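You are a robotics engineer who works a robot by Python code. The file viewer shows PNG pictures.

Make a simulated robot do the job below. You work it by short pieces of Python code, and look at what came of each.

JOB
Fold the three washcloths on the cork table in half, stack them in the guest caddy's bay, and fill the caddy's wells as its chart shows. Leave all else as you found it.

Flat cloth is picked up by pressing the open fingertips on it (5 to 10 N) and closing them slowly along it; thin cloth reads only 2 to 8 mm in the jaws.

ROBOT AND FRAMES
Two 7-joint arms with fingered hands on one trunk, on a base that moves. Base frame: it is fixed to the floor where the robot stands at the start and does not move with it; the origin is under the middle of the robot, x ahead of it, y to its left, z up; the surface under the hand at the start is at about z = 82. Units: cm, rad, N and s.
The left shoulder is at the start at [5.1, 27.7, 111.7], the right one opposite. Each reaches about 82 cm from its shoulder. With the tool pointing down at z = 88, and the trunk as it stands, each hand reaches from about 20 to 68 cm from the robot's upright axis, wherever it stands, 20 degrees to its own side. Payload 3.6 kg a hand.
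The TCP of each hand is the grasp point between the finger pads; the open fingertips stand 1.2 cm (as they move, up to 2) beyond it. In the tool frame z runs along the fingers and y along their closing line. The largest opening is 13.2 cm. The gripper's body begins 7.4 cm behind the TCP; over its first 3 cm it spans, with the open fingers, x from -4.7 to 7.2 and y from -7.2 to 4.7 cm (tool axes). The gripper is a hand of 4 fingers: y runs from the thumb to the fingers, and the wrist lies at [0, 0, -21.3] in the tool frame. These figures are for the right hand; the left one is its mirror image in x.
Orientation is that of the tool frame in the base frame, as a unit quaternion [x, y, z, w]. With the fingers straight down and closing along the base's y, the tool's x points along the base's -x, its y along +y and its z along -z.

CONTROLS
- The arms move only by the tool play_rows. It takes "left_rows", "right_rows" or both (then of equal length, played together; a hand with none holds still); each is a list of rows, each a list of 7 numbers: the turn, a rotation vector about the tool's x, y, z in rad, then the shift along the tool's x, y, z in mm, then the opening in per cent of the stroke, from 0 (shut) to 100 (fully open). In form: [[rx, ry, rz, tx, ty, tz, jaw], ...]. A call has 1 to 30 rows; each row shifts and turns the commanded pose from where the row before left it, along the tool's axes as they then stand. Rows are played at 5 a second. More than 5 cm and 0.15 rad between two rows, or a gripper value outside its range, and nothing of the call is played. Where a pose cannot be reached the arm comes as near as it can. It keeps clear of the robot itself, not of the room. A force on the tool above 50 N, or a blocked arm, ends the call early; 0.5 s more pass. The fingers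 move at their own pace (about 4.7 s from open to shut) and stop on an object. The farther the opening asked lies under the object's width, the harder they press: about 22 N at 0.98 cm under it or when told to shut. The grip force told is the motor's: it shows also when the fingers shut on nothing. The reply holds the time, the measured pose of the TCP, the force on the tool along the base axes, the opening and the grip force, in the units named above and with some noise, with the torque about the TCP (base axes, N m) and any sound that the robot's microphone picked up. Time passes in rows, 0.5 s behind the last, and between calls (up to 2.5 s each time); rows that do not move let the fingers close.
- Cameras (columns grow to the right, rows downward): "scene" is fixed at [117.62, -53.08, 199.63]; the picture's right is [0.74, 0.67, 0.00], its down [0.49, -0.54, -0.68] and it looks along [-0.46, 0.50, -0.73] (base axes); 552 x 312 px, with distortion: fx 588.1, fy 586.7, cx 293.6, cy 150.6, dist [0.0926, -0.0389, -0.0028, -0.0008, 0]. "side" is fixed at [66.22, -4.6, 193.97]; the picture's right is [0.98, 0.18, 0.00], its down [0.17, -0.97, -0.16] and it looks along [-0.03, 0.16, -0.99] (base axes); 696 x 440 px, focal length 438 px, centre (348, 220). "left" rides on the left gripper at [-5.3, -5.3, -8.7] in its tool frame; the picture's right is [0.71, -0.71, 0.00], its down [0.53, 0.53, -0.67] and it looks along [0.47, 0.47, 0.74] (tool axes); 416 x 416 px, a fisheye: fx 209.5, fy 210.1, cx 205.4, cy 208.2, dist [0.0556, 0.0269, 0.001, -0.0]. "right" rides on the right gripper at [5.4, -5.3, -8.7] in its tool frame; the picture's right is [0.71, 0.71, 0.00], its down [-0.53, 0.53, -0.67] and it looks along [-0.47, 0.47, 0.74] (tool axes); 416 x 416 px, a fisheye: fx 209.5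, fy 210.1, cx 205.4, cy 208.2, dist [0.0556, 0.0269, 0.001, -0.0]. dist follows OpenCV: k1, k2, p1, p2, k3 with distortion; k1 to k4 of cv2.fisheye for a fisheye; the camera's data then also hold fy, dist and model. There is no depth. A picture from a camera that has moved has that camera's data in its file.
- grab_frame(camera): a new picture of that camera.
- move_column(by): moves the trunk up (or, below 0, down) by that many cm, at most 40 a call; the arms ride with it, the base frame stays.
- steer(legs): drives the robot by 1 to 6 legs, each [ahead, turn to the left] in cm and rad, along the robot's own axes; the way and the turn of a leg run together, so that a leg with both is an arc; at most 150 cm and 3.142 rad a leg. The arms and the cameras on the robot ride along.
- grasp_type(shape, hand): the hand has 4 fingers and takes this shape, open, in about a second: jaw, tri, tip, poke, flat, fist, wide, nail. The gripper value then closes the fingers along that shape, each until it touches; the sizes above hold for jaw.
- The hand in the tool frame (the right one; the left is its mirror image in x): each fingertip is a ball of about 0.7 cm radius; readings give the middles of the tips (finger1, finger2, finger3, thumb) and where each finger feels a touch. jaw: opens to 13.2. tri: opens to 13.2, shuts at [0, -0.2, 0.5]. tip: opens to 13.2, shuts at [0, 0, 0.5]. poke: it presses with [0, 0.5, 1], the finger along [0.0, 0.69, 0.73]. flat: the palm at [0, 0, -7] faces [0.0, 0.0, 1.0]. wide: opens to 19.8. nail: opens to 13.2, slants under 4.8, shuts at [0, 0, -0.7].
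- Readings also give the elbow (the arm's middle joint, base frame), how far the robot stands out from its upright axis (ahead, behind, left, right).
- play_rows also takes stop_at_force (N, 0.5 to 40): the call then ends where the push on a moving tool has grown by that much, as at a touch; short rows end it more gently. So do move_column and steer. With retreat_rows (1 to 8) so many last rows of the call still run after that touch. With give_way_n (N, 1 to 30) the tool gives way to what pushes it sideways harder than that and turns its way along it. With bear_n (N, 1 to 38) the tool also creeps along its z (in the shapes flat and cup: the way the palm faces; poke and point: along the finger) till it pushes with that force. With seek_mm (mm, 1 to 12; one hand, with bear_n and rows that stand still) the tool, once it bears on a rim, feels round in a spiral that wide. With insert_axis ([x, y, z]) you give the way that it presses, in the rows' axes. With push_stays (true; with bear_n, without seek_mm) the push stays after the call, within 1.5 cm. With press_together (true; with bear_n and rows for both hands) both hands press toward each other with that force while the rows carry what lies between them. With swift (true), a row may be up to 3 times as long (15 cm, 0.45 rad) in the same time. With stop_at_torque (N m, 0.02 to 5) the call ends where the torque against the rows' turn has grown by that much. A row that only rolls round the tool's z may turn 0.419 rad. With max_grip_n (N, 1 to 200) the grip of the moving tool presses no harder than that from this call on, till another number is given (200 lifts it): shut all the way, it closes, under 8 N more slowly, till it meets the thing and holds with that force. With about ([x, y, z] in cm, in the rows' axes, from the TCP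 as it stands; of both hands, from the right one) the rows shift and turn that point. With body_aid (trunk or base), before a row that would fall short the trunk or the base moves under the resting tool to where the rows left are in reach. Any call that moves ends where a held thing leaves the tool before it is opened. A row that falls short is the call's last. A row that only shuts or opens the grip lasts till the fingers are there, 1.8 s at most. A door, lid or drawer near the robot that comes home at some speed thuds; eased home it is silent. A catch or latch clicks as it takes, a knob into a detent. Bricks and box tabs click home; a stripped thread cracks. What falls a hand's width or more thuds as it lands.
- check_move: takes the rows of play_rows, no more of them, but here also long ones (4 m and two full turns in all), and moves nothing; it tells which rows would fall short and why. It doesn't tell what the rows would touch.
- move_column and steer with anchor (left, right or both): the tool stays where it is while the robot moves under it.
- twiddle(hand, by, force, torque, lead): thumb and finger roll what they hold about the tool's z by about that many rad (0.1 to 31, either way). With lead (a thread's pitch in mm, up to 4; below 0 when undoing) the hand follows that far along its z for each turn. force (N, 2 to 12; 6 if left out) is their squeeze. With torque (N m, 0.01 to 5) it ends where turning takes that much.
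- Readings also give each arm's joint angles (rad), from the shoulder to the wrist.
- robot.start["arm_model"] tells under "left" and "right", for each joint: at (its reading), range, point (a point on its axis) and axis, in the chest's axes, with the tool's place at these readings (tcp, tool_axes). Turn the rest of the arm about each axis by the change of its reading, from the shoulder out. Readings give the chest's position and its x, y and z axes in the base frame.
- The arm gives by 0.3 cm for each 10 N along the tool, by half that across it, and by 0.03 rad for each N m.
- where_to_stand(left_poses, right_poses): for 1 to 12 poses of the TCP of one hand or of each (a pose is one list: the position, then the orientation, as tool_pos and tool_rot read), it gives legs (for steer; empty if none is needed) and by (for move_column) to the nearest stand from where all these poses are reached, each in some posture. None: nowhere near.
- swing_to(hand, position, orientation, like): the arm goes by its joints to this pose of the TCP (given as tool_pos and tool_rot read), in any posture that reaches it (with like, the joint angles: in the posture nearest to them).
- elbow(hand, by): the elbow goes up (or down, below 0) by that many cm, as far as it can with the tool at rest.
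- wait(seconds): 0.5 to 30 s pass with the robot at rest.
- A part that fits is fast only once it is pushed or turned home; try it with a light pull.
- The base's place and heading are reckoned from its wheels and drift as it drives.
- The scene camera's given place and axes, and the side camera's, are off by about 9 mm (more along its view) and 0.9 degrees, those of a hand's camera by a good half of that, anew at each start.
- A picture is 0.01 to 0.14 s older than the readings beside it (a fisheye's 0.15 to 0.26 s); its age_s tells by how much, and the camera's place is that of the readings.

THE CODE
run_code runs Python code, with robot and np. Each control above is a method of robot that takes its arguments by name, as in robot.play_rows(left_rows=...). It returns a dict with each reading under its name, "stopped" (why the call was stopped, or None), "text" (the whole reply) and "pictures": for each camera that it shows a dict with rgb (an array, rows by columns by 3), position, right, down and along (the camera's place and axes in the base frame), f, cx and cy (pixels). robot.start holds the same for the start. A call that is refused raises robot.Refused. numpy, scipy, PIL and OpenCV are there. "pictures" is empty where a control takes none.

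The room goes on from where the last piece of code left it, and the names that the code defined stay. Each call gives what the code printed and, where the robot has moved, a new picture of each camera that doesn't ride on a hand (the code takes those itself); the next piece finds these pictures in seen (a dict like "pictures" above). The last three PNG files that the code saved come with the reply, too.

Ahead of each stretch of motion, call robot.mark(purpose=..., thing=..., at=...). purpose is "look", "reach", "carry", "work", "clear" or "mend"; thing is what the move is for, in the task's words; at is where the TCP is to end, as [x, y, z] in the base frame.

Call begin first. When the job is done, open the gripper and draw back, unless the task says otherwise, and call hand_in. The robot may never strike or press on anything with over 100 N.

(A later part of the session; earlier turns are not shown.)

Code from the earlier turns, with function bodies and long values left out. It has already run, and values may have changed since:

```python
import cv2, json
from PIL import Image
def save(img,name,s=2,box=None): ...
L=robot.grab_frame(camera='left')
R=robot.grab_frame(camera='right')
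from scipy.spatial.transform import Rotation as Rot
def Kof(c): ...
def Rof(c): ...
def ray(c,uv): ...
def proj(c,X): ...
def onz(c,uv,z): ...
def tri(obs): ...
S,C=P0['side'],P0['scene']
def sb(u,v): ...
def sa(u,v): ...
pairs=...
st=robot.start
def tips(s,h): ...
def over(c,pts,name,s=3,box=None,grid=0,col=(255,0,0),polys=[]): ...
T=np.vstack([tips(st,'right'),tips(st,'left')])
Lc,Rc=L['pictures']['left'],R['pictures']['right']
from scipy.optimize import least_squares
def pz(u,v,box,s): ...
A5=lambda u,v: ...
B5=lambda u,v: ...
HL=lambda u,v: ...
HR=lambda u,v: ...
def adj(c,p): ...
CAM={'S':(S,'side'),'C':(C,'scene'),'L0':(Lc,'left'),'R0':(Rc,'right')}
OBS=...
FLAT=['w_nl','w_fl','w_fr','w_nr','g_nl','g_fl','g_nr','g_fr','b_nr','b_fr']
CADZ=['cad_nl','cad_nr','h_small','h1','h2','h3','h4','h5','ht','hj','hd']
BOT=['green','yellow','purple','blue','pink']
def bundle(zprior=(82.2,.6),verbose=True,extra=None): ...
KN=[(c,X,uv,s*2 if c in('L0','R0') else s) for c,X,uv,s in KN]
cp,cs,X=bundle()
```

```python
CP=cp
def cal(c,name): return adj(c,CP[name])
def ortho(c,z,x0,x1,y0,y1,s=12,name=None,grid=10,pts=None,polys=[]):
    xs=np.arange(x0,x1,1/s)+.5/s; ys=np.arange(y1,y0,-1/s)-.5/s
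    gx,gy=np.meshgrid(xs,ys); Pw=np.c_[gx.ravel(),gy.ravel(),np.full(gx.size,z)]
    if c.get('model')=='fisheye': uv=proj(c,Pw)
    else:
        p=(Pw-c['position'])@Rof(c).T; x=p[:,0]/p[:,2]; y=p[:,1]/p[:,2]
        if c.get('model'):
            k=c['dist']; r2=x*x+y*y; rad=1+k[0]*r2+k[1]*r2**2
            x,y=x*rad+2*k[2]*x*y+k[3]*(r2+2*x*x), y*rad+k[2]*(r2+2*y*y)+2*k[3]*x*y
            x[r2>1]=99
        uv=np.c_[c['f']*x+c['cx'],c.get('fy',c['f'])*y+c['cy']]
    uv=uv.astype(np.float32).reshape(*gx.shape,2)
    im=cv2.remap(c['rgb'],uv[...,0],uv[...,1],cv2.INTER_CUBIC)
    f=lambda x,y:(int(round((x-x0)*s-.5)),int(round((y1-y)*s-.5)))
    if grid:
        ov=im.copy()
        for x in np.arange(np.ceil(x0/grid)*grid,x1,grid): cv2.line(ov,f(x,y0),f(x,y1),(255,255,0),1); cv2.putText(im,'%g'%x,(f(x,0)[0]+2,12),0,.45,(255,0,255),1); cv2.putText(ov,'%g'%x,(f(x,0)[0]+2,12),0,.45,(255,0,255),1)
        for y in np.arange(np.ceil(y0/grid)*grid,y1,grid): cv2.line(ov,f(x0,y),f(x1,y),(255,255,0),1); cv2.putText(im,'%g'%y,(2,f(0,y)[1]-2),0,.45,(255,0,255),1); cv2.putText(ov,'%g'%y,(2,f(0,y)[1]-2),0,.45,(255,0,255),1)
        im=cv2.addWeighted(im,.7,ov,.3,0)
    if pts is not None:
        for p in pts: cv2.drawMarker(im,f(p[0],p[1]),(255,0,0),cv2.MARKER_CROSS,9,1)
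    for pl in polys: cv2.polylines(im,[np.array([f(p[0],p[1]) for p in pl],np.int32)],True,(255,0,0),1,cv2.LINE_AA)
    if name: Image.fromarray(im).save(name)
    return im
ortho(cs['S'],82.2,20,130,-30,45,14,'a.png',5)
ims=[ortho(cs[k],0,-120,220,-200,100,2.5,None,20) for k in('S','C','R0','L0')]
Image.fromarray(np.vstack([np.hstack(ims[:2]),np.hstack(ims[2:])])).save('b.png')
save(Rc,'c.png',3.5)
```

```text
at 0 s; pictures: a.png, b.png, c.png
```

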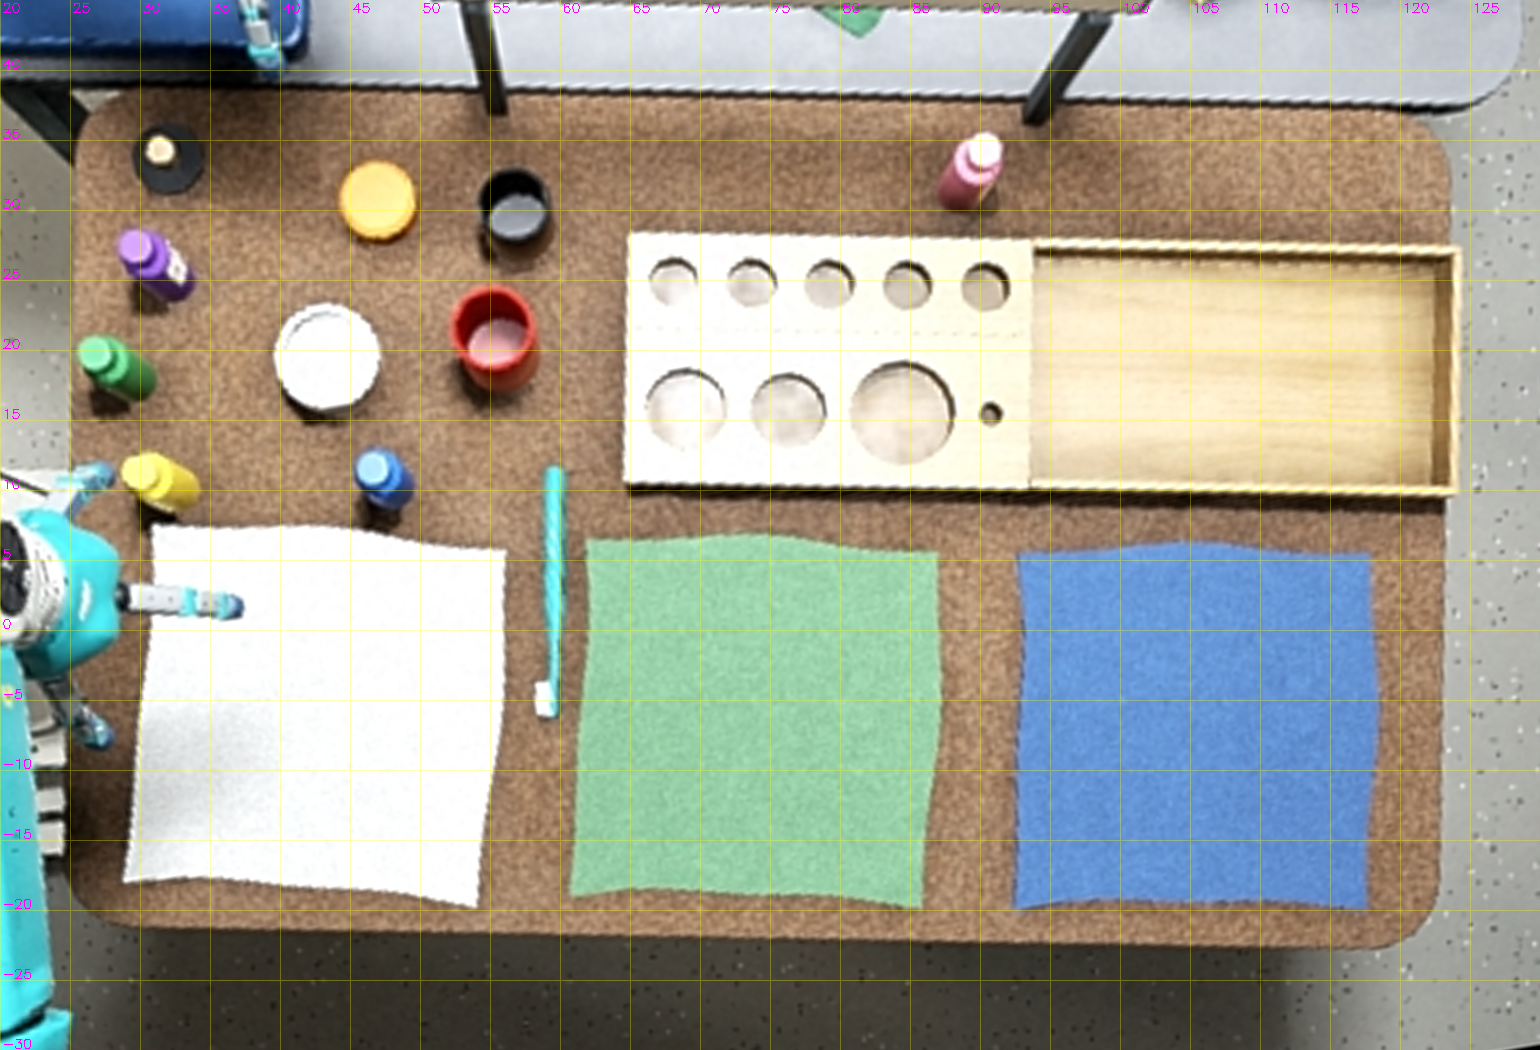

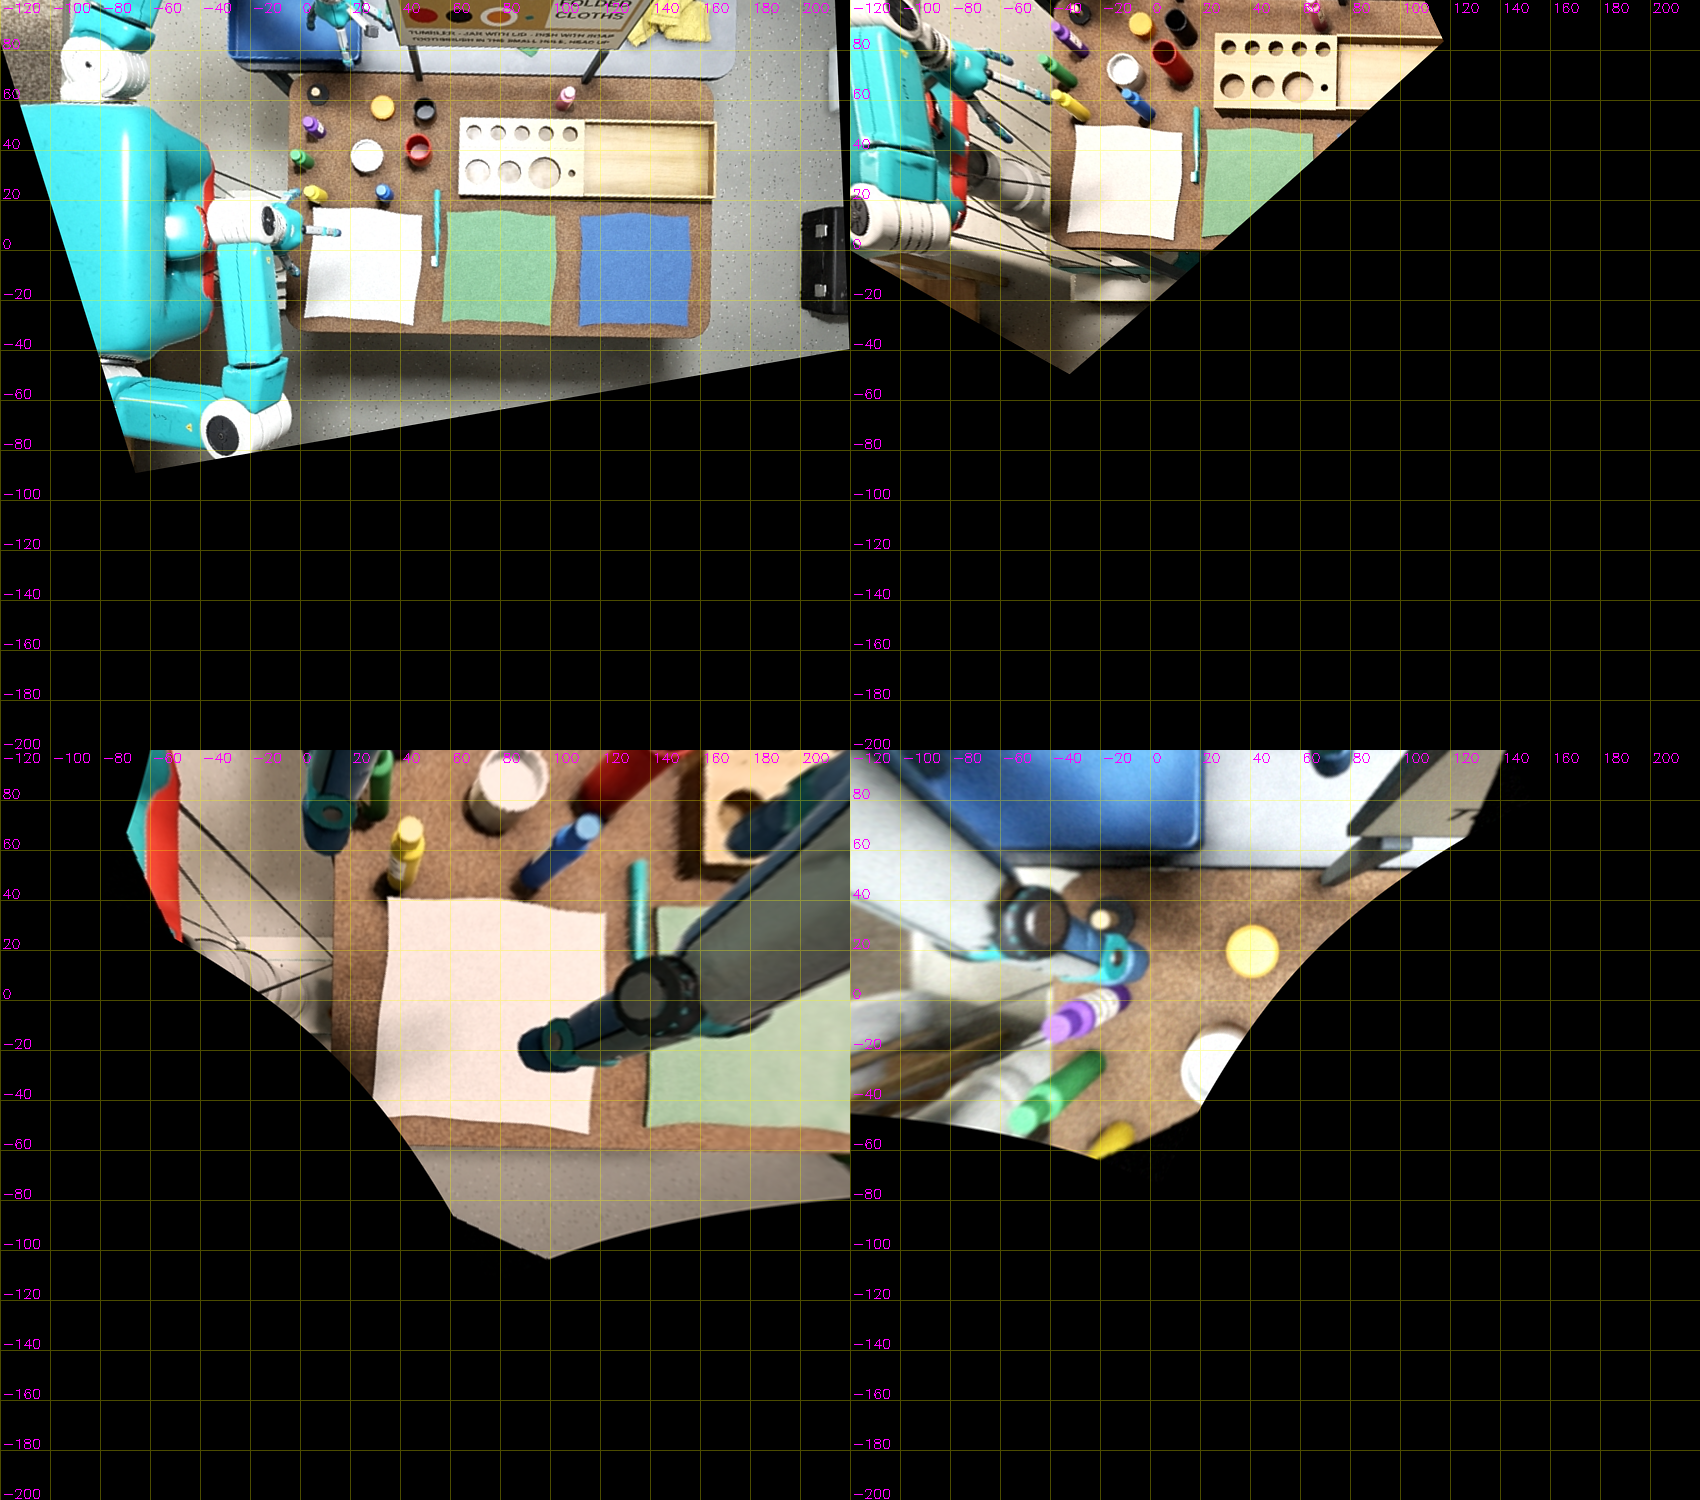

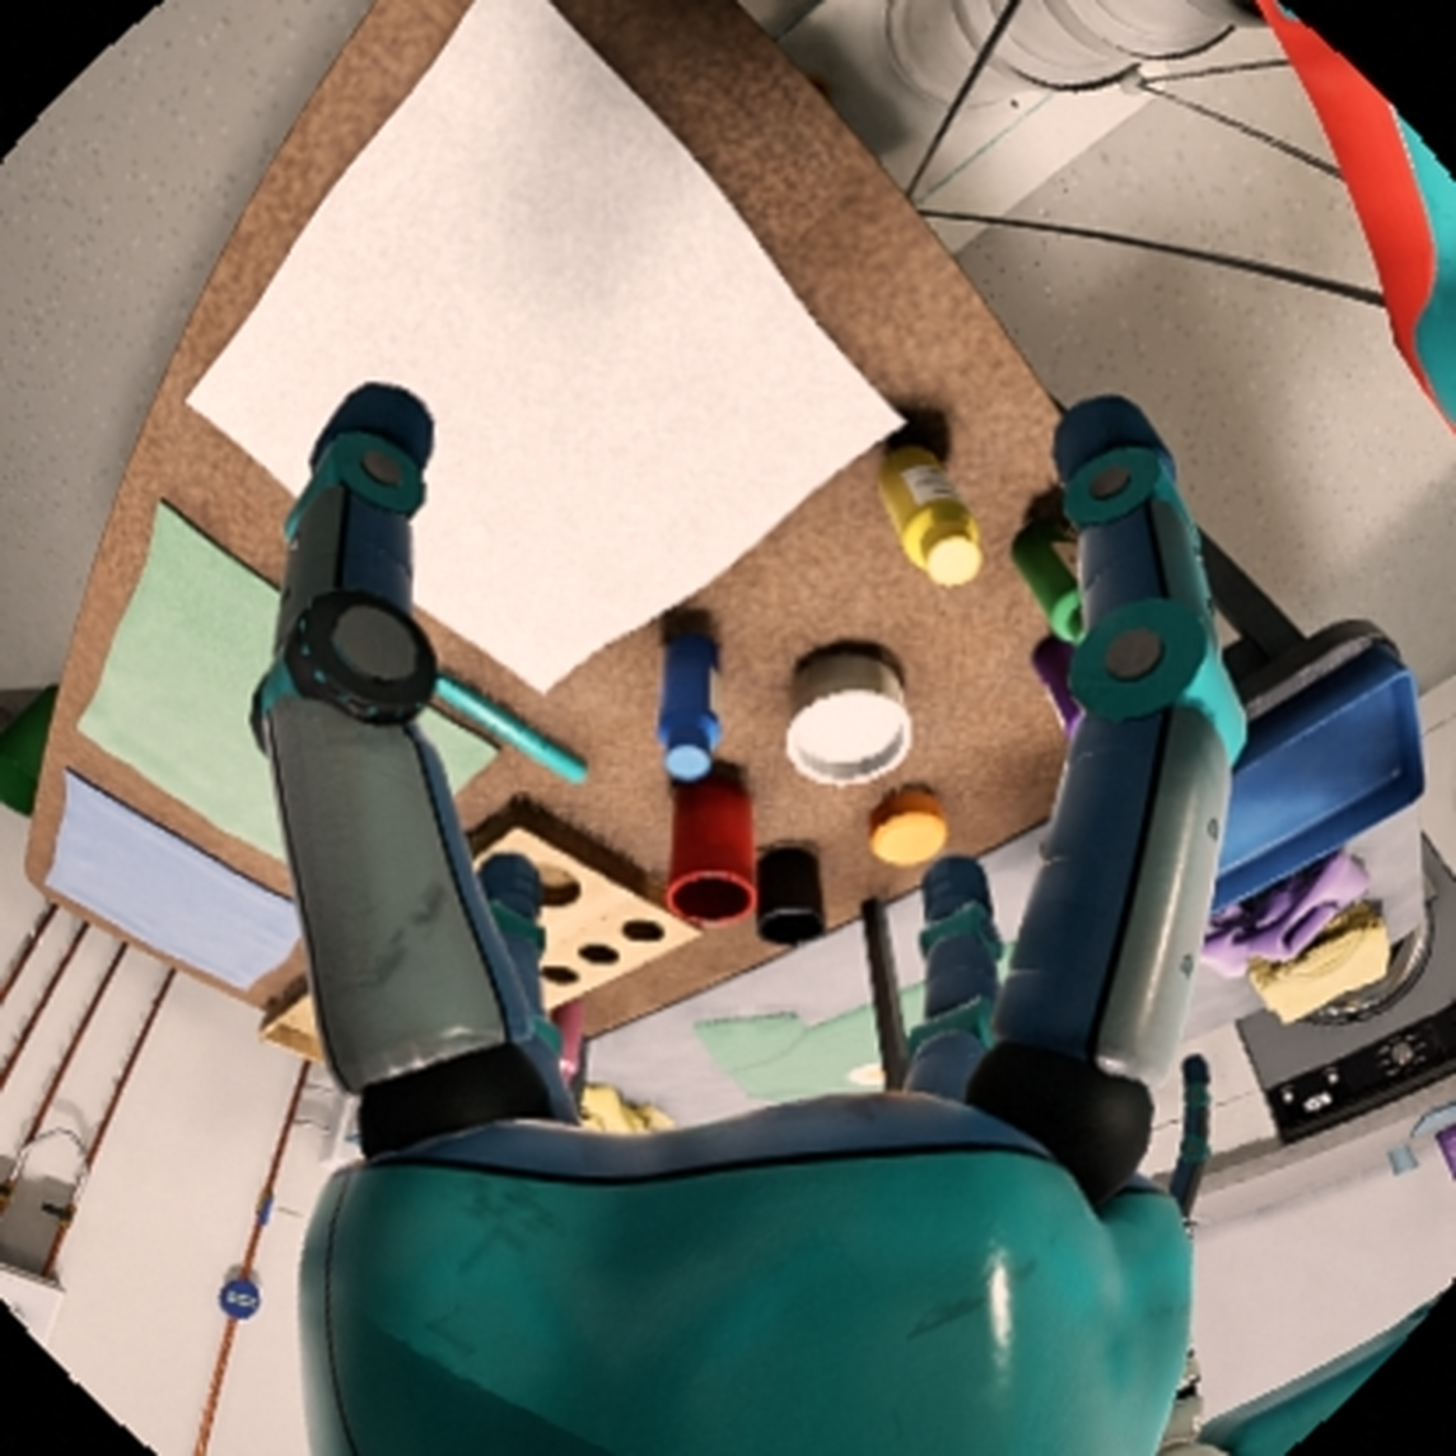

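```python
def Rdown(yaw=0.,tilt=None):
    # tool z down; yaw 0: tool y along base +y
    R=Rot.from_euler('z',yaw)*Rot.from_quat([0,1,0,0])
    return R if tilt is None else Rot.from_rotvec(tilt)*R
def pose(p,R): return list(map(float,p))+list(map(float,R.as_quat()))
def wts(l=None,r=None):
    kw={}
    if l: kw['left_poses']=l
    if r: kw['right_poses']=r
    try:
        a=robot.where_to_stand(**kw); print(a['text']); return a
    except robot.Refused as e: print('ref',e)
q=Rdown(np.pi/2)
wts([pose((97,18,84),q)],[pose((118,18,84),q)])
wts([pose((97,18,84),q),pose((95,-17,83),q)],[pose((118,18,84),q),pose((115,-17,83),q)])
wts([pose((97,18,84),q),pose((95,-17,83),q),pose((63,-17,83),q),pose((32,-17,83),q)],[pose((118,18,84),q),pose((115,-17,83),q),pose((84,-17,83),q),pose((52,-17,83),q)])
wts([pose((32,33,84),Rdown()),pose((76,15,88),Rdown())])
wts([pose((88,31,88),Rdown())])
for d in (300,400,500,600):
    print(d,robot.check_move(right_rows=[[0,0,0,-d,-200,200,100]])['text'])
```

```text
legs: None
by: None
legs: None
by: None
legs: None
by: None
legs: [[0.0, -1.047]]
by: 0.0
legs: [[0.0, -0.419], [73.87, 0.0], [0.0, 0.419]]
by: 0.0
300 right hand would fall short: row 1 (row 1: the arm is stretched; short by 0.8 cm and 0.0 rad; the last pose is in reach with the trunk moved by -5.0 cm; with body_aid the robot looks for a place from which the rows are in reach)
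right fingertips at the last pose, as now bent (base frame): [[58.2, -20.1, 86.0], [65.4, -13.0, 86.0], [72.6, -20.2, 86.0], [65.4, -27.5, 86.0]]
400 right hand would fall short: row 1 (row 1: the arm is stretched; short by 14.0 cm and 0.0 rad; no clear posture reaches the last pose from here; it does with the base 20.0 cm ahead and 0.0 to the left; with body_aid the robot looks for a place from which the rows are in reach)
right fingertips at the last pose, as now bent (base frame): [[68.2, -20.2, 86.0], [75.4, -13.0, 86.1], [82.6, -20.3, 86.1], [75.4, -27.5, 86.0]]
500 right hand would fall short: row 1 (row 1: the arm is stretched; short by 25.8 cm and 0.0 rad; no clear posture reaches the last pose from here; it does with the base 30.0 cm ahead and 0.0 to the left; with body_aid the robot looks for a place from which the rows are in reach)
right fingertips at the last pose, as now bent (base frame): [[78.2, -20.2, 86.1], [85.4, -13.1, 86.1], [92.6, -20.3, 86.1], [85.4, -27.6, 86.1]]
600 right hand would fall short: row 1 (row 1: the arm is stretched; short by 36.8 cm and 0.0 rad; no clear posture reaches the last pose from here; it does with the base 45.0 cm ahead and 0.0 to the left; with body_aid the robot looks for a place from which the rows are in reach)
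right fingertips at the last pose, as now bent (base frame): [[88.2, -20.3, 86.1], [95.4, -13.1, 86.1], [102.6, -20.4, 86.1], [95.4, -27.6, 86.1]]
at 0 s; pictures: scene, side
```

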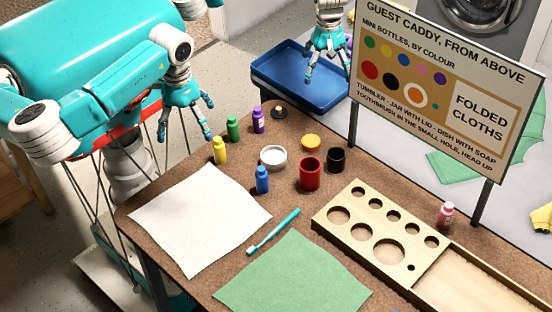

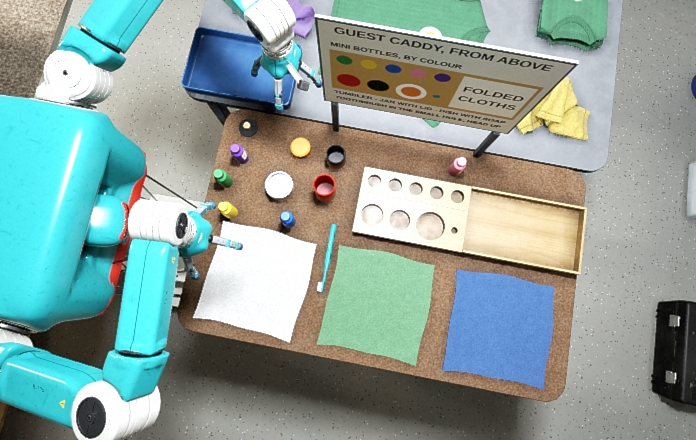

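```python
Cc,Sc=cs['C'],cs['S']
def gam(c,g=.55): 
    d=dict(c); d['rgb']=(255*(c['rgb']/255.)**g).astype(np.uint8); return d
over(gam(Cc),None,'a.png',6,(0,80,240,312),20)
over(gam(Sc,.8),None,'b.png',4,(0,100,300,440),20)
for n,a,b in [('sign_bl',sb(466,301),sa(1047,289)),('sign_br',sb(1016,399),sa(1501,553)),('sign_tr',sb(1224,190),sa(1634,232)),('post1',sb(497,393),sa(1052,442)),('post2',sb(921,470),sa(1423,681))]:
    print(n,*tri([(Sc,a),(Cc,b)]))
for z in (10,20,30,40): print(z,onz(Cc,[sa(408,868),sa(290,680),sa(215,785),sa(275,735)],z).ravel())
for z in (85,90,95,100): print(z,onz(Sc,[(147,178),(118,285)],z).ravel(),onz(Cc,[sa(235,480),sa(485,335)],z).ravel())
```

```text
sign_bl [53.42 37.62 98.77] [0.04, 0.04]
sign_br [96.36 36.75 99.16] [0.11, 0.11]
sign_tr [ 96.45  36.98 129.68] [0.1, 0.1]
post1 [55.55 37.22 81.34] [0.12, 0.12]
post2 [94.39 36.58 81.16] [0.05, 0.05]
10 [  3.53 -13.99  10.   -29.9   -7.15  10.   -23.54 -22.47  10.   -24.21 -13.37  10.  ]
20 [  9.55 -16.08  20.   -22.13  -9.6   20.   -16.1  -24.12  20.   -16.74 -15.5   20.  ]
30 [ 15.58 -18.17  30.   -14.35 -12.05  30.    -8.66 -25.76  30.    -9.26 -17.62  30.  ]
40 [ 21.6  -20.26  40.    -6.58 -14.49  40.    -1.22 -27.41  40.    -1.78 -19.74  40.  ]
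85 [ 10.07  14.66  85.     9.75 -13.21  85.  ] [  7.2  -16.13  85.     9.04   9.9   85.  ]
90 [ 12.62  13.74  90.    12.3  -12.87  90.  ] [ 12.   -17.76  90.    13.76   7.15  90.  ]
95 [ 15.16  12.83  95.    14.86 -12.52  95.  ] [ 16.81 -19.39  95.    18.49   4.39  95.  ]
100 [ 17.7   11.91 100.    17.42 -12.17 100.  ] [ 21.61 -21.01 100.    23.21   1.64 100.  ]
at 0 s; pictures: a.png, b.png
```

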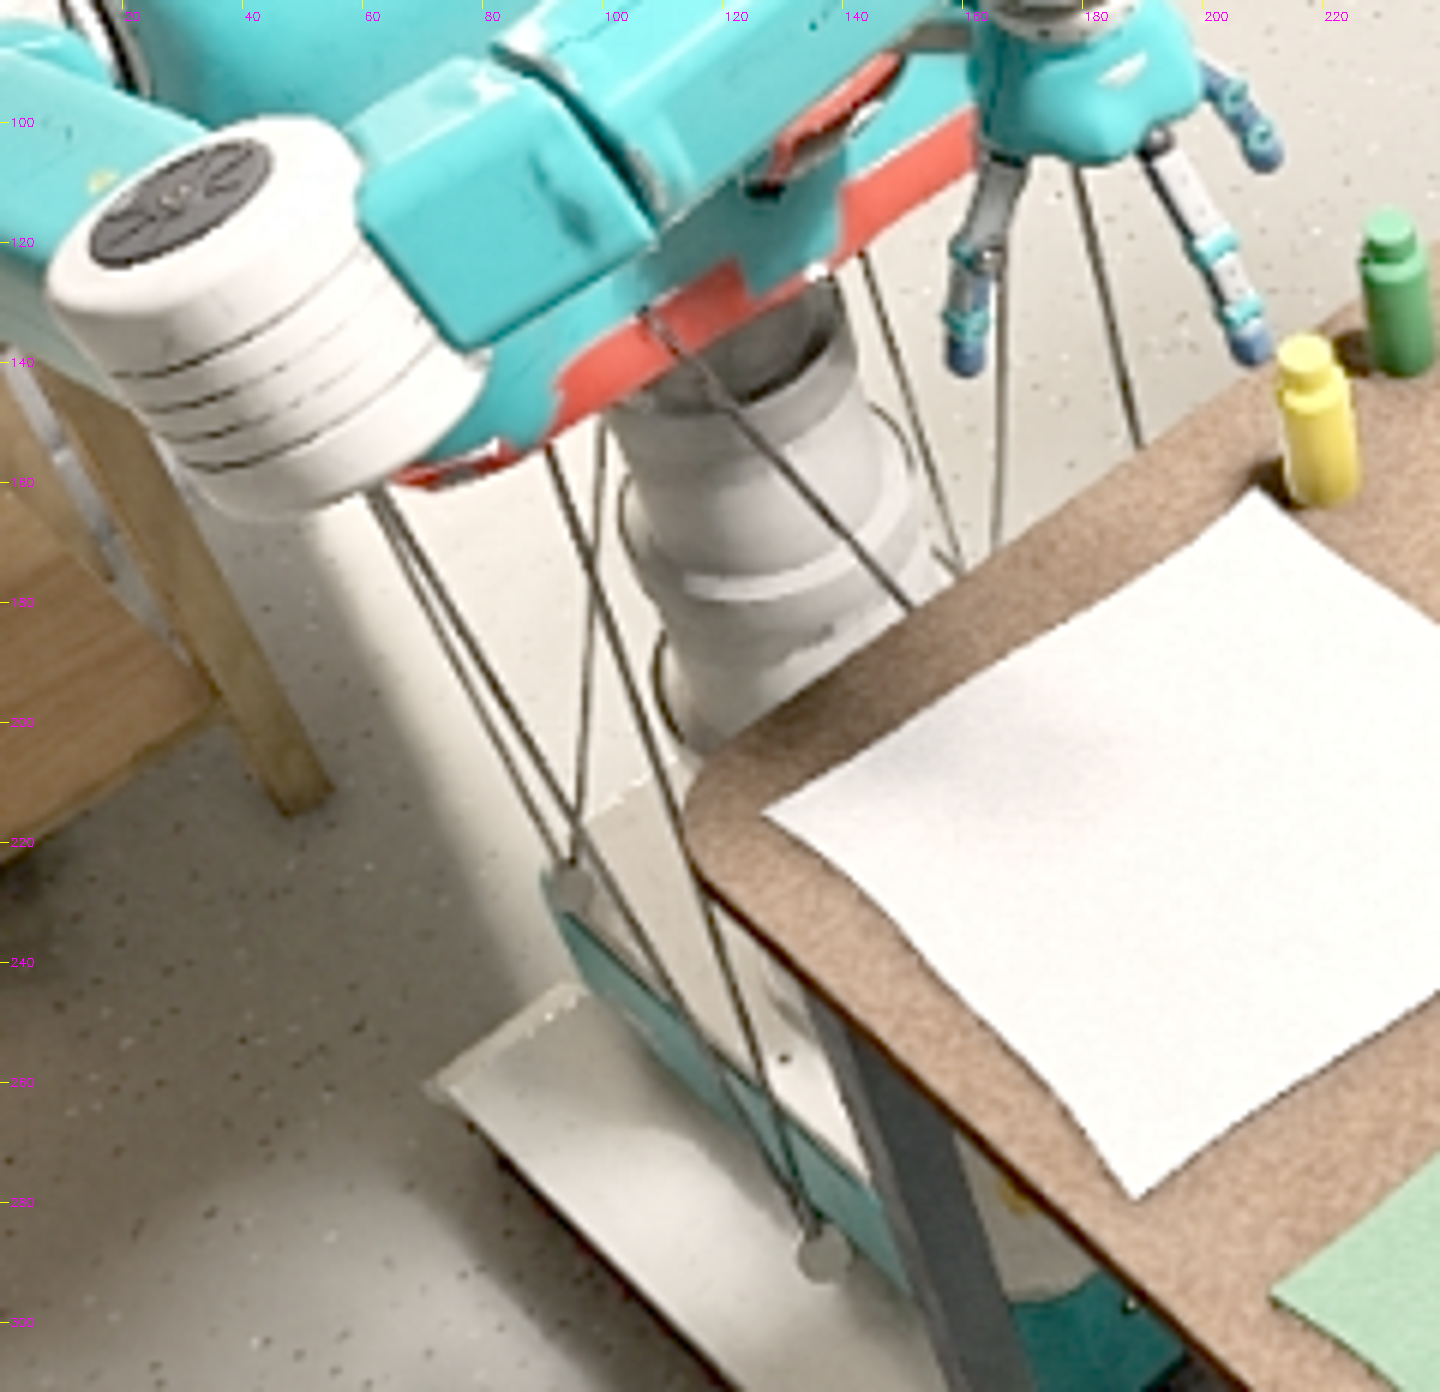

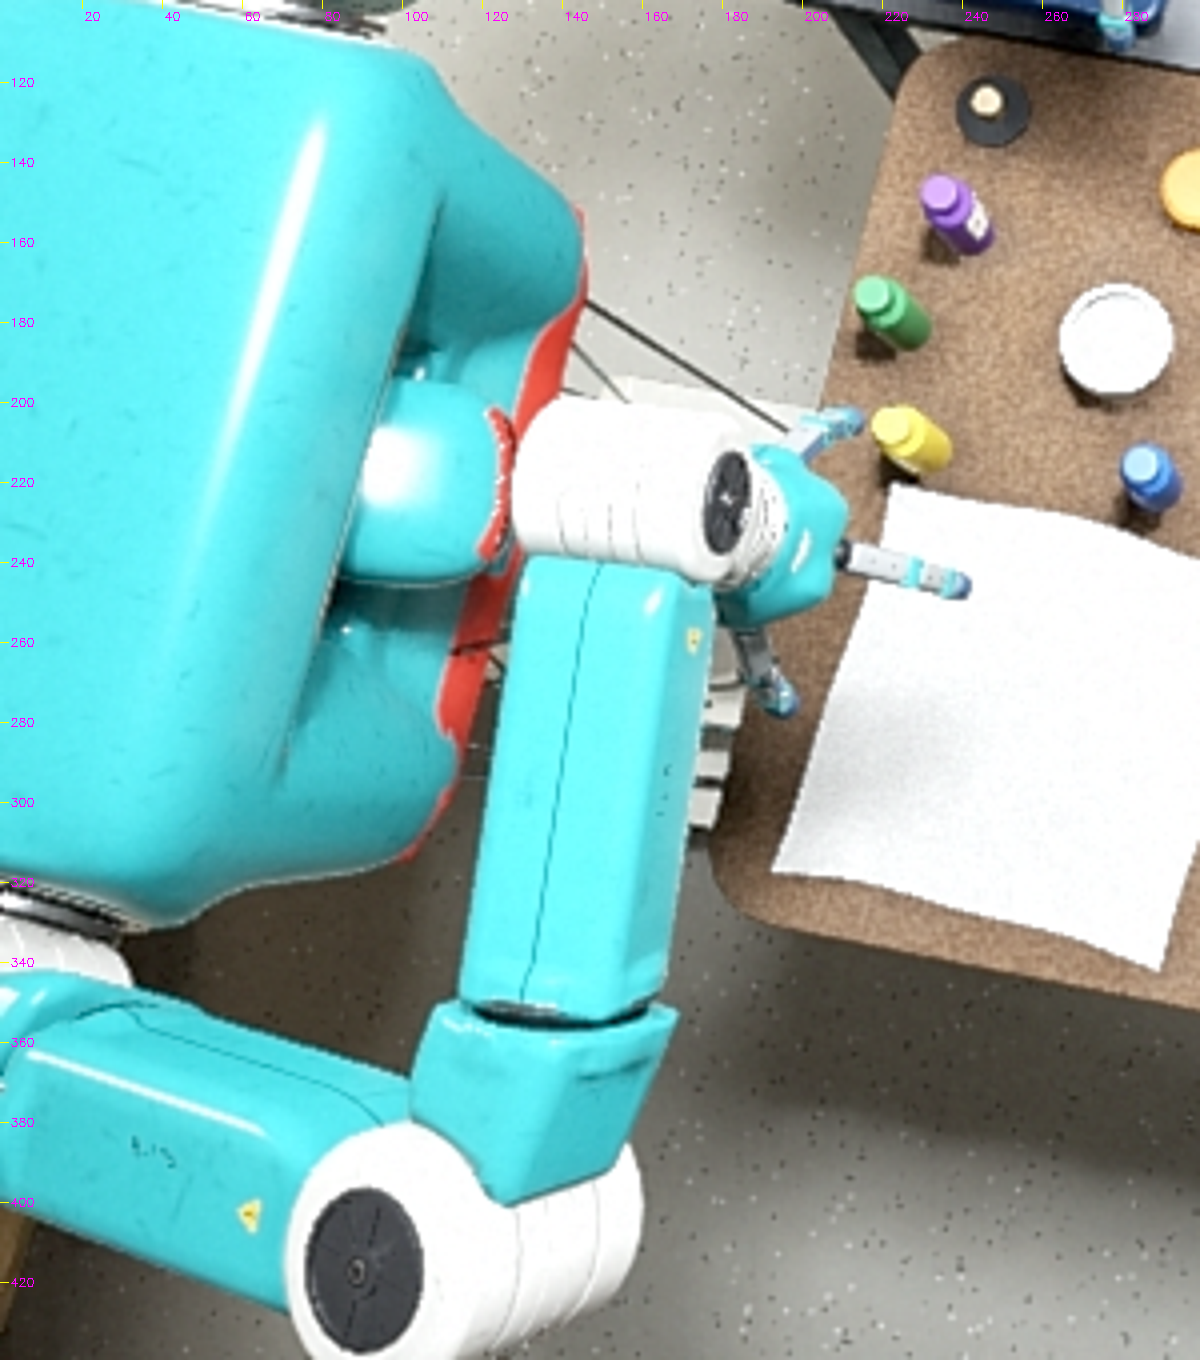

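```python
a=robot.check_move(right_rows=[[0,0,np.pi/2,100,0,0,100]]); print(a)
AM=robot.start['arm_model']
def fk(h,q):
    m=AM[h]; R=np.eye(3); t=np.zeros(3); pts=[]; axs=[]
    for i in range(7):
        p=R@np.array(m['point'][i])+t; ax=R@np.array(m['axis'][i]); ax/=np.linalg.norm(ax); pts.append(p); axs.append(ax)
        Q=Rot.from_rotvec(ax*(q[i]-m['at'][i])).as_matrix(); R=Q@R; t=Q@(t-p)+p
    return R@np.array(m['tcp'])+t, R@np.array(m['tool_axes']).T, np.array(pts), np.array(axs)
def chest(s): return np.array(s['chest position']),np.array(s['chest axes']).T
cpos,cR=chest(st)
for h in('left','right'):
    p,R,pts,_=fk(h,st[h+'_joint angles']); print(cpos+cR@p,Rot.from_matrix(cR@R).as_quat()); print(cpos+pts@cR.T)
print(onz(Cc,[(139,262),(157,262)],70),onz(Cc,[(139,262),(157,262)],65),onz(Cc,[(139,262),(157,262)],75))
```

```text
{'stopped': None, 'text': 'every row is in reach\nright fingertips at the last pose, as now bent (base frame): [[25.5, 7.2, 106.0], [32.7, 0.0, 106.0], [25.4, -7.2, 106.0], [18.2, 0.0, 106.0]]', 'every row is in reach': '', 'right fingertips at the last pose, as now bent (base frame)': [[25.5, 7.2, 106.0], [32.7, 0.0, 106.0], [25.4, -7.2, 106.0], [18.2, 0.0, 106.0]], 'pictures': {}}
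[ 44.02  39.83 102.94] [-0.  1.  0.  0.]
[[  3.02  21.46 110.03]
 [  5.11  27.72 111.69]
 [  8.66  36.12 113.81]
 [ 19.54  54.47 119.31]
 [ 28.45  51.37 121.4 ]
 [ 44.02  39.83 124.23]
 [ 44.01  39.83 118.73]]
[ 35.48  -0.08 106.5 ] [0. 1. 0. 0.]
[[  3.02 -21.45 110.04]
 [  5.04 -27.46 112.5 ]
 [ 13.78 -28.69 115.62]
 [ 34.39 -28.68 123.38]
 [ 36.59 -19.51 125.49]
 [ 35.46  -0.09 127.8 ]
 [ 35.47  -0.09 122.29]]
[[ 34.11 -21.23  70.  ]
 [ 37.54 -18.22  70.  ]] [[ 30.89 -19.99  65.  ]
 [ 34.45 -16.86  65.  ]] [[ 37.33 -22.48  75.  ]
 [ 40.63 -19.59  75.  ]]
at 0 s; pictures: scene, side
```

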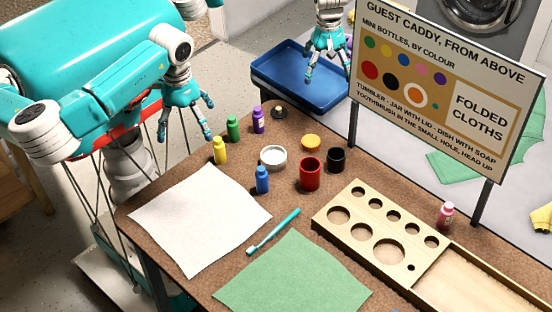

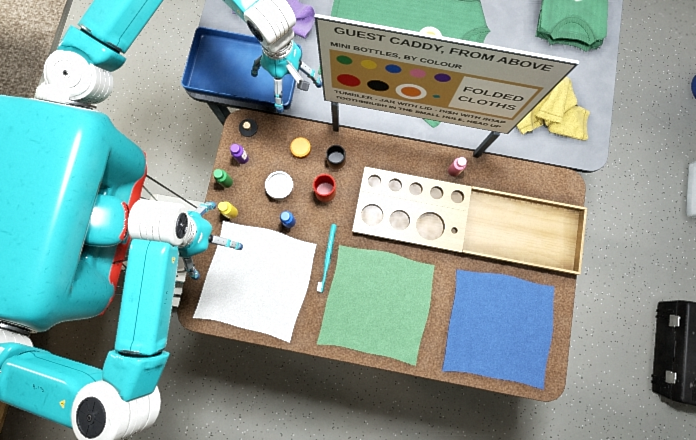

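```python
from scipy.spatial.transform import Slerp
STATE=dict(st)
def upd(r):
    for k,v in r.items():
        if k not in('pictures','text'): STATE[k]=v
    return r
def cur(h): return np.array(STATE[h+'_tool_pos'],float),Rot.from_quat(STATE[h+'_tool_rot'])
robot.mark(purpose='reach',thing='white washcloth',at=[42.6,-17.2,83.4])
r=upd(robot.grasp_type(shape='tip',hand='right')); print(r['text'])
R1=robot.grab_frame(camera='right')['pictures']['right']
save(R1,'a.png',2)
```

```text
time_s: 0.9
left_tool_pos: [44.02, 39.82, 102.67]
left_tool_rot: [-0.003, 1.0, 0.0, -0.002]
left_contact_force: [0.0, 0.1, -0.1]
left_wrist_torque: [-0.01, 0.0, 0.0]
left_gripper_width: 13.19
left_gripper_force: 0.0
left_shape: jaw
left_fingertips: [[-7.31, 0.0, 0.51], [-0.02, 7.26, 0.49], [7.34, 0.0, 0.49], [-0.03, -7.3, 0.49]]
left_joint angles: [1.484, 1.494, -1.134, 1.768, -1.306, 1.716, -0.925]
left_elbow: [19.49, 54.51, 119.3]
right_tool_pos: [35.5, -0.04, 106.32]
right_tool_rot: [0.003, 1.0, 0.001, 0.0]
right_contact_force: [0.0, 0.1, -0.1]
right_wrist_torque: [-0.01, 0.01, 0.0]
right_gripper_width: 13.19
right_gripper_force: 0.1
right_shape: tip
right_fingertips: [[9.59, 0.0, -0.84], [0.0, 7.21, 0.51], [-9.64, 0.06, -0.88], [0.08, -7.27, 0.45]]
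right_joint angles: [1.909, 0.538, -1.154, 1.717, 1.936, -1.688, 0.065]
right_elbow: [34.38, -28.71, 123.42]
trunk travel left (down, up): [-37.7, 29.9]
robot x, y, heading: [-0.07, -0.0, 0.004]
stands out: [52.0, 25.0, 61.0, 36.0]
chest position: [1.12, 0.01, 109.98]
chest axes: [[0.9988, 0.0, -0.0492], [0.0, 1.0, -0.0001], [0.0492, 0.0, 0.9988]]
at 1 s; pictures: scene, side, a.png
```

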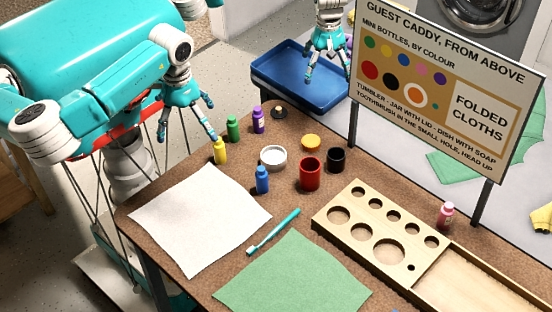

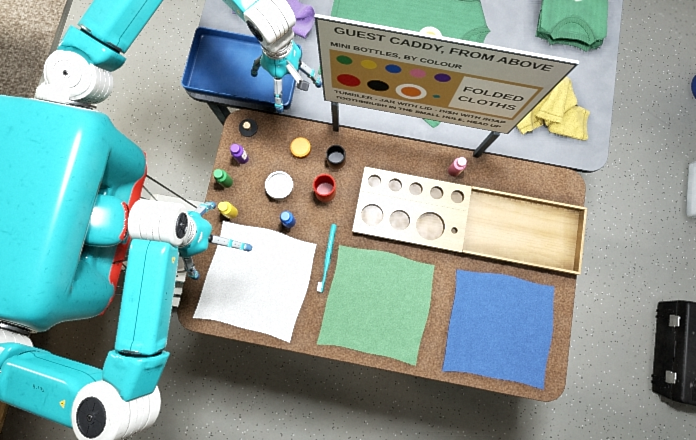

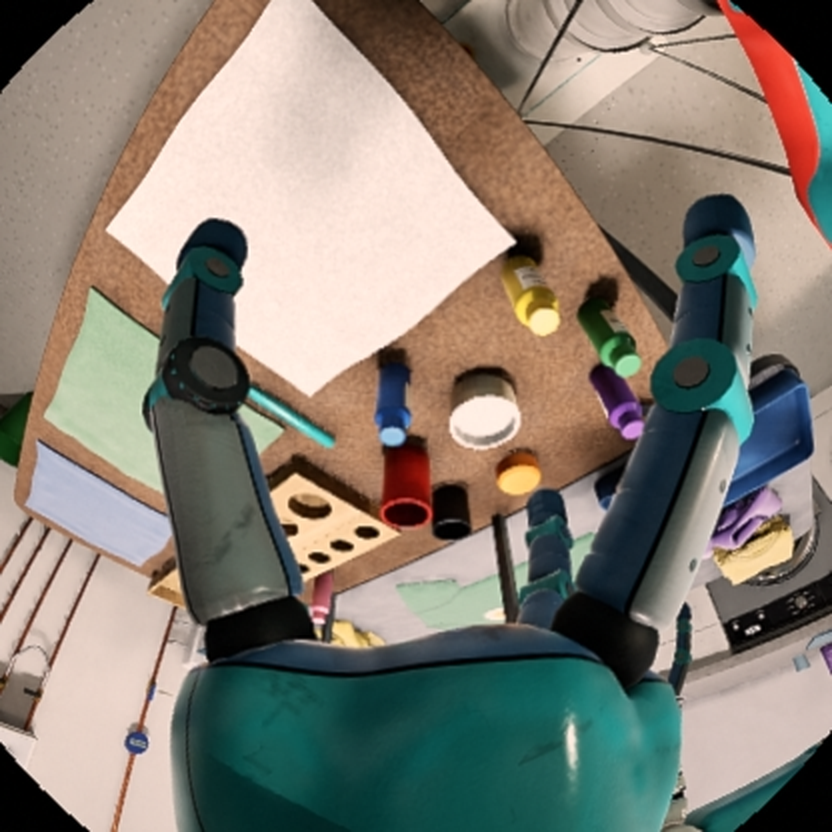

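```python
from scipy.interpolate import PchipInterpolator, CubicSpline
from scipy.spatial.transform import RotationSpline
JAW={'left':100.,'right':100.}
def pc(w): return float(np.clip(w/13.2*100,0,100))
def sample(h,wps,n=None,v=3.0,w=.11,ease=True,start=None,j0=None):
    """wps: list of (pos,Rot,jaw%) ; returns function of s in 0..1 and needed rows"""
    p0,R0=start if start else cur(h); j=JAW[h] if j0 is None else j0
    P=[p0];Rs=[R0];J=[j]
    for q in wps:
        P.append(np.array(q[0],float)); Rs.append(q[1] if len(q)>1 and q[1] is not None else Rs[-1]); J.append(q[2] if len(q)>2 and q[2] is not None else J[-1])
    d=[max(np.linalg.norm(P[i+1]-P[i])/v,(Rs[i].inv()*Rs[i+1]).magnitude()/w,abs(J[i+1]-J[i])/4.2,.3) for i in range(len(P)-1)]
    t=np.r_[0,np.cumsum(d)]; tot=t[-1]; t=t/tot
    fp=PchipInterpolator(t,np.array(P)); sl=Slerp(t,Rot.concatenate(Rs))
    return (lambda s:(fp(s),sl(s),float(np.interp(s,t,J)))),tot
def easef(u,a=.25):
    vm=1/(1-a)
    return np.where(u<a,vm*u*u/(2*a),np.where(u>1-a,1-vm*(1-u)**2/(2*a),vm*(u-a/2)))
def torows(seq):
    rows=[]
    for (p0,R0,_),(p1,R1,j) in zip(seq[:-1],seq[1:]):
        rows.append([float(x) for x in np.r_[(R0.inv()*R1).as_rotvec(),R0.inv().apply(p1-p0)*10,j]])
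    return rows
def plan(left=None,right=None,v=3.0,w=.11,n=None,a=.2):
    fs={h:sample(h,x,v=v,w=w) for h,x in(('left',left),('right',right)) if x}
    N=n or int(np.ceil(max(t for f,t in fs.values())/(1-a)))
    while True:
        s=np.clip(easef(np.linspace(0,1,N+1),a) if a else np.linspace(0,1,N+1),0,1)
        out={h+'_rows':torows([f(x) for x in s]) for h,(f,t) in fs.items()}
        A=np.vstack(list(out.values()))
        if np.linalg.norm(A[:,:3],axis=1).max()<.148 and np.linalg.norm(A[:,3:6],axis=1).max()<49: return out
        N+=1
def brief(r,hs=('left','right')):
    print('t',r.get('time_s'),'stopped:',r['stopped'])
    for h in hs:
        print(' ',h,'pos',r[h+'_tool_pos'],'rot',r[h+'_tool_rot'],'F',r[h+'_contact_force'],'w',r[h+'_gripper_width'],'gf',r[h+'_gripper_force'],'elb',r[h+'_elbow'])
    known=set(st.keys())
    for k in r:
        if k not in known: print('  +',k,r[k])
def check(rows):
    N=len(next(iter(rows.values())))
    if N>30:
        print('(first 30 of',N,')'); rows={k:x[:30] for k,x in rows.items()}
    t=robot.check_move(**rows)['text']; print(t); return 'short' not in t
def play(rows,quiet=False,**kw):
    N=len(next(iter(rows.values())))
    k=int(np.ceil(N/30)); m=int(np.ceil(N/k))
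    for i in range(0,N,m):
        r=upd(robot.play_rows(**{a:x[i:i+m] for a,x in rows.items()},**kw))
        for a,x in rows.items(): JAW[a[:-5]]=x[i:i+m][-1][6]
        if r['stopped']: break
    if not quiet: brief(r,[a[:-5] for a in rows])
    return r
def snap(h): return robot.grab_frame(camera=h)['pictures'][h]
Rw=Rdown(np.radians(-80))
WL=np.array([43.35,4.5,83.4]); WR=np.array([41.8,-16.0,83.4])
rows=plan(left=[((42.5,22,100),Rdown(np.radians(-40))),((43.35,4.5,95),Rw)],right=[((41.8,-16,95),Rw,pc(5))])
print(len(rows['left_rows'])); check(rows)
```

```text
19
every row is in reach
left fingertips at the last pose, as now bent (base frame): [[44.6, -2.7, 94.7], [50.6, 5.8, 94.7], [42.1, 11.7, 94.7], [36.2, 3.2, 94.7]]
right fingertips at the last pose, as now bent (base frame): [[40.1, -6.6, 96.1], [48.9, -14.8, 94.8], [43.5, -25.5, 96.2], [34.6, -17.3, 94.7]]
at 1 s; pictures: scene, side
```

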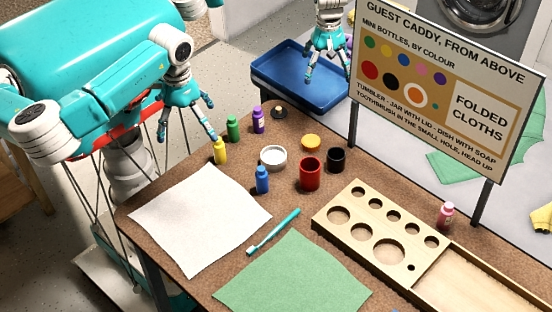

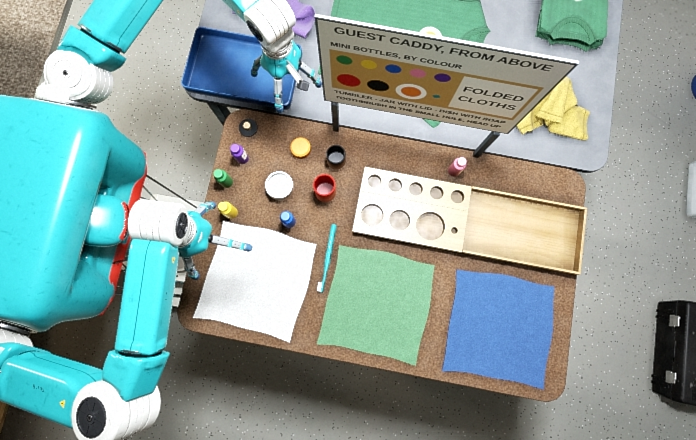

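```python
robot.mark(purpose='reach',thing='white washcloth',at=[43.35,4.5,83.4])
r=play(rows)
r=upd(robot.grasp_type(shape='tip',hand='left')); print(r['text'])
s1=dict(STATE); L1,R1=snap('left'),snap('right'); S1,C1=snap('side'),snap('scene')
allX=np.array(list(X.values()))
Image.fromarray(np.hstack([over(cal(L1,'left'),np.vstack([allX,tips(s1,'left')]),None,2.3),over(cal(R1,'right'),np.vstack([allX,tips(s1,'right')]),None,2.3)])).save('a.png')
T1=np.vstack([tips(s1,'right'),tips(s1,'left')])
over(cal(S1,'side'),T1,'b.png',5,(160,130,400,400)); over(cal(C1,'scene'),T1,'c.png',5,(100,70,340,280))
```

```text
t 6.0 stopped: None
  left pos [43.39, 4.48, 95.2] rot [0.64, 0.768, 0.0, -0.001] F [0.0, 0.0, 0.0] w 13.19 gf 0.1 elb [36.01, 32.4, 114.5]
  right pos [41.85, -15.99, 95.27] rot [0.641, 0.767, 0.001, -0.001] F [-0.4, -0.2, 0.3] w 4.97 gf 0.1 elb [31.5, -42.98, 118.89]
  + left joints allow a turn about the tool's z of [1.396, -4.538]
  + right joints allow a turn about the tool's z of [1.92, -4.014]
time_s: 6.8
left_tool_pos: [43.4, 4.5, 95.17]
left_tool_rot: [0.64, 0.768, 0.0, -0.001]
left_contact_force: [0.0, 0.0, 0.0]
left_wrist_torque: [0.0, 0.0, 0.0]
left_gripper_width: 13.19
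left_gripper_force: 0.1
left_shape: tip
left_fingertips: [[-9.41, -0.02, -0.72], [-0.02, 7.26, 0.49], [9.4, 0.06, -0.75], [-0.03, -7.3, 0.49]]
left_joint angles: [1.618, 0.572, -1.206, 1.655, -1.487, 1.639, -1.546]
left_elbow: [36.01, 32.4, 114.5]
right_tool_pos: [41.86, -16.01, 95.26]
right_tool_rot: [0.641, 0.767, 0.001, -0.001]
right_contact_force: [-0.4, -0.2, 0.3]
right_wrist_torque: [0.03, -0.06, -0.01]
right_gripper_width: 4.97
right_gripper_force: 0.0
right_shape: tip
right_fingertips: [[9.34, 0.02, -0.56], [0.01, 3.14, 0.5], [-9.19, 0.01, -0.62], [0.04, -3.25, 0.49]]
right_joint angles: [1.676, 0.972, -1.382, 1.944, 1.777, -1.473, 1.129]
right_elbow: [31.5, -42.98, 118.89]
trunk travel left (down, up): [-37.7, 29.9]
robot x, y, heading: [-0.07, -0.0, 0.004]
stands out: [51.0, 25.0, 38.0, 49.0]
chest position: [1.14, 0.01, 109.91]
chest axes: [[0.9988, 0.0, -0.0497], [0.0, 1.0, 0.0], [0.0497, 0.0, 0.9988]]
at 7 s; pictures: scene, side, a.png, b.png, c.png
```

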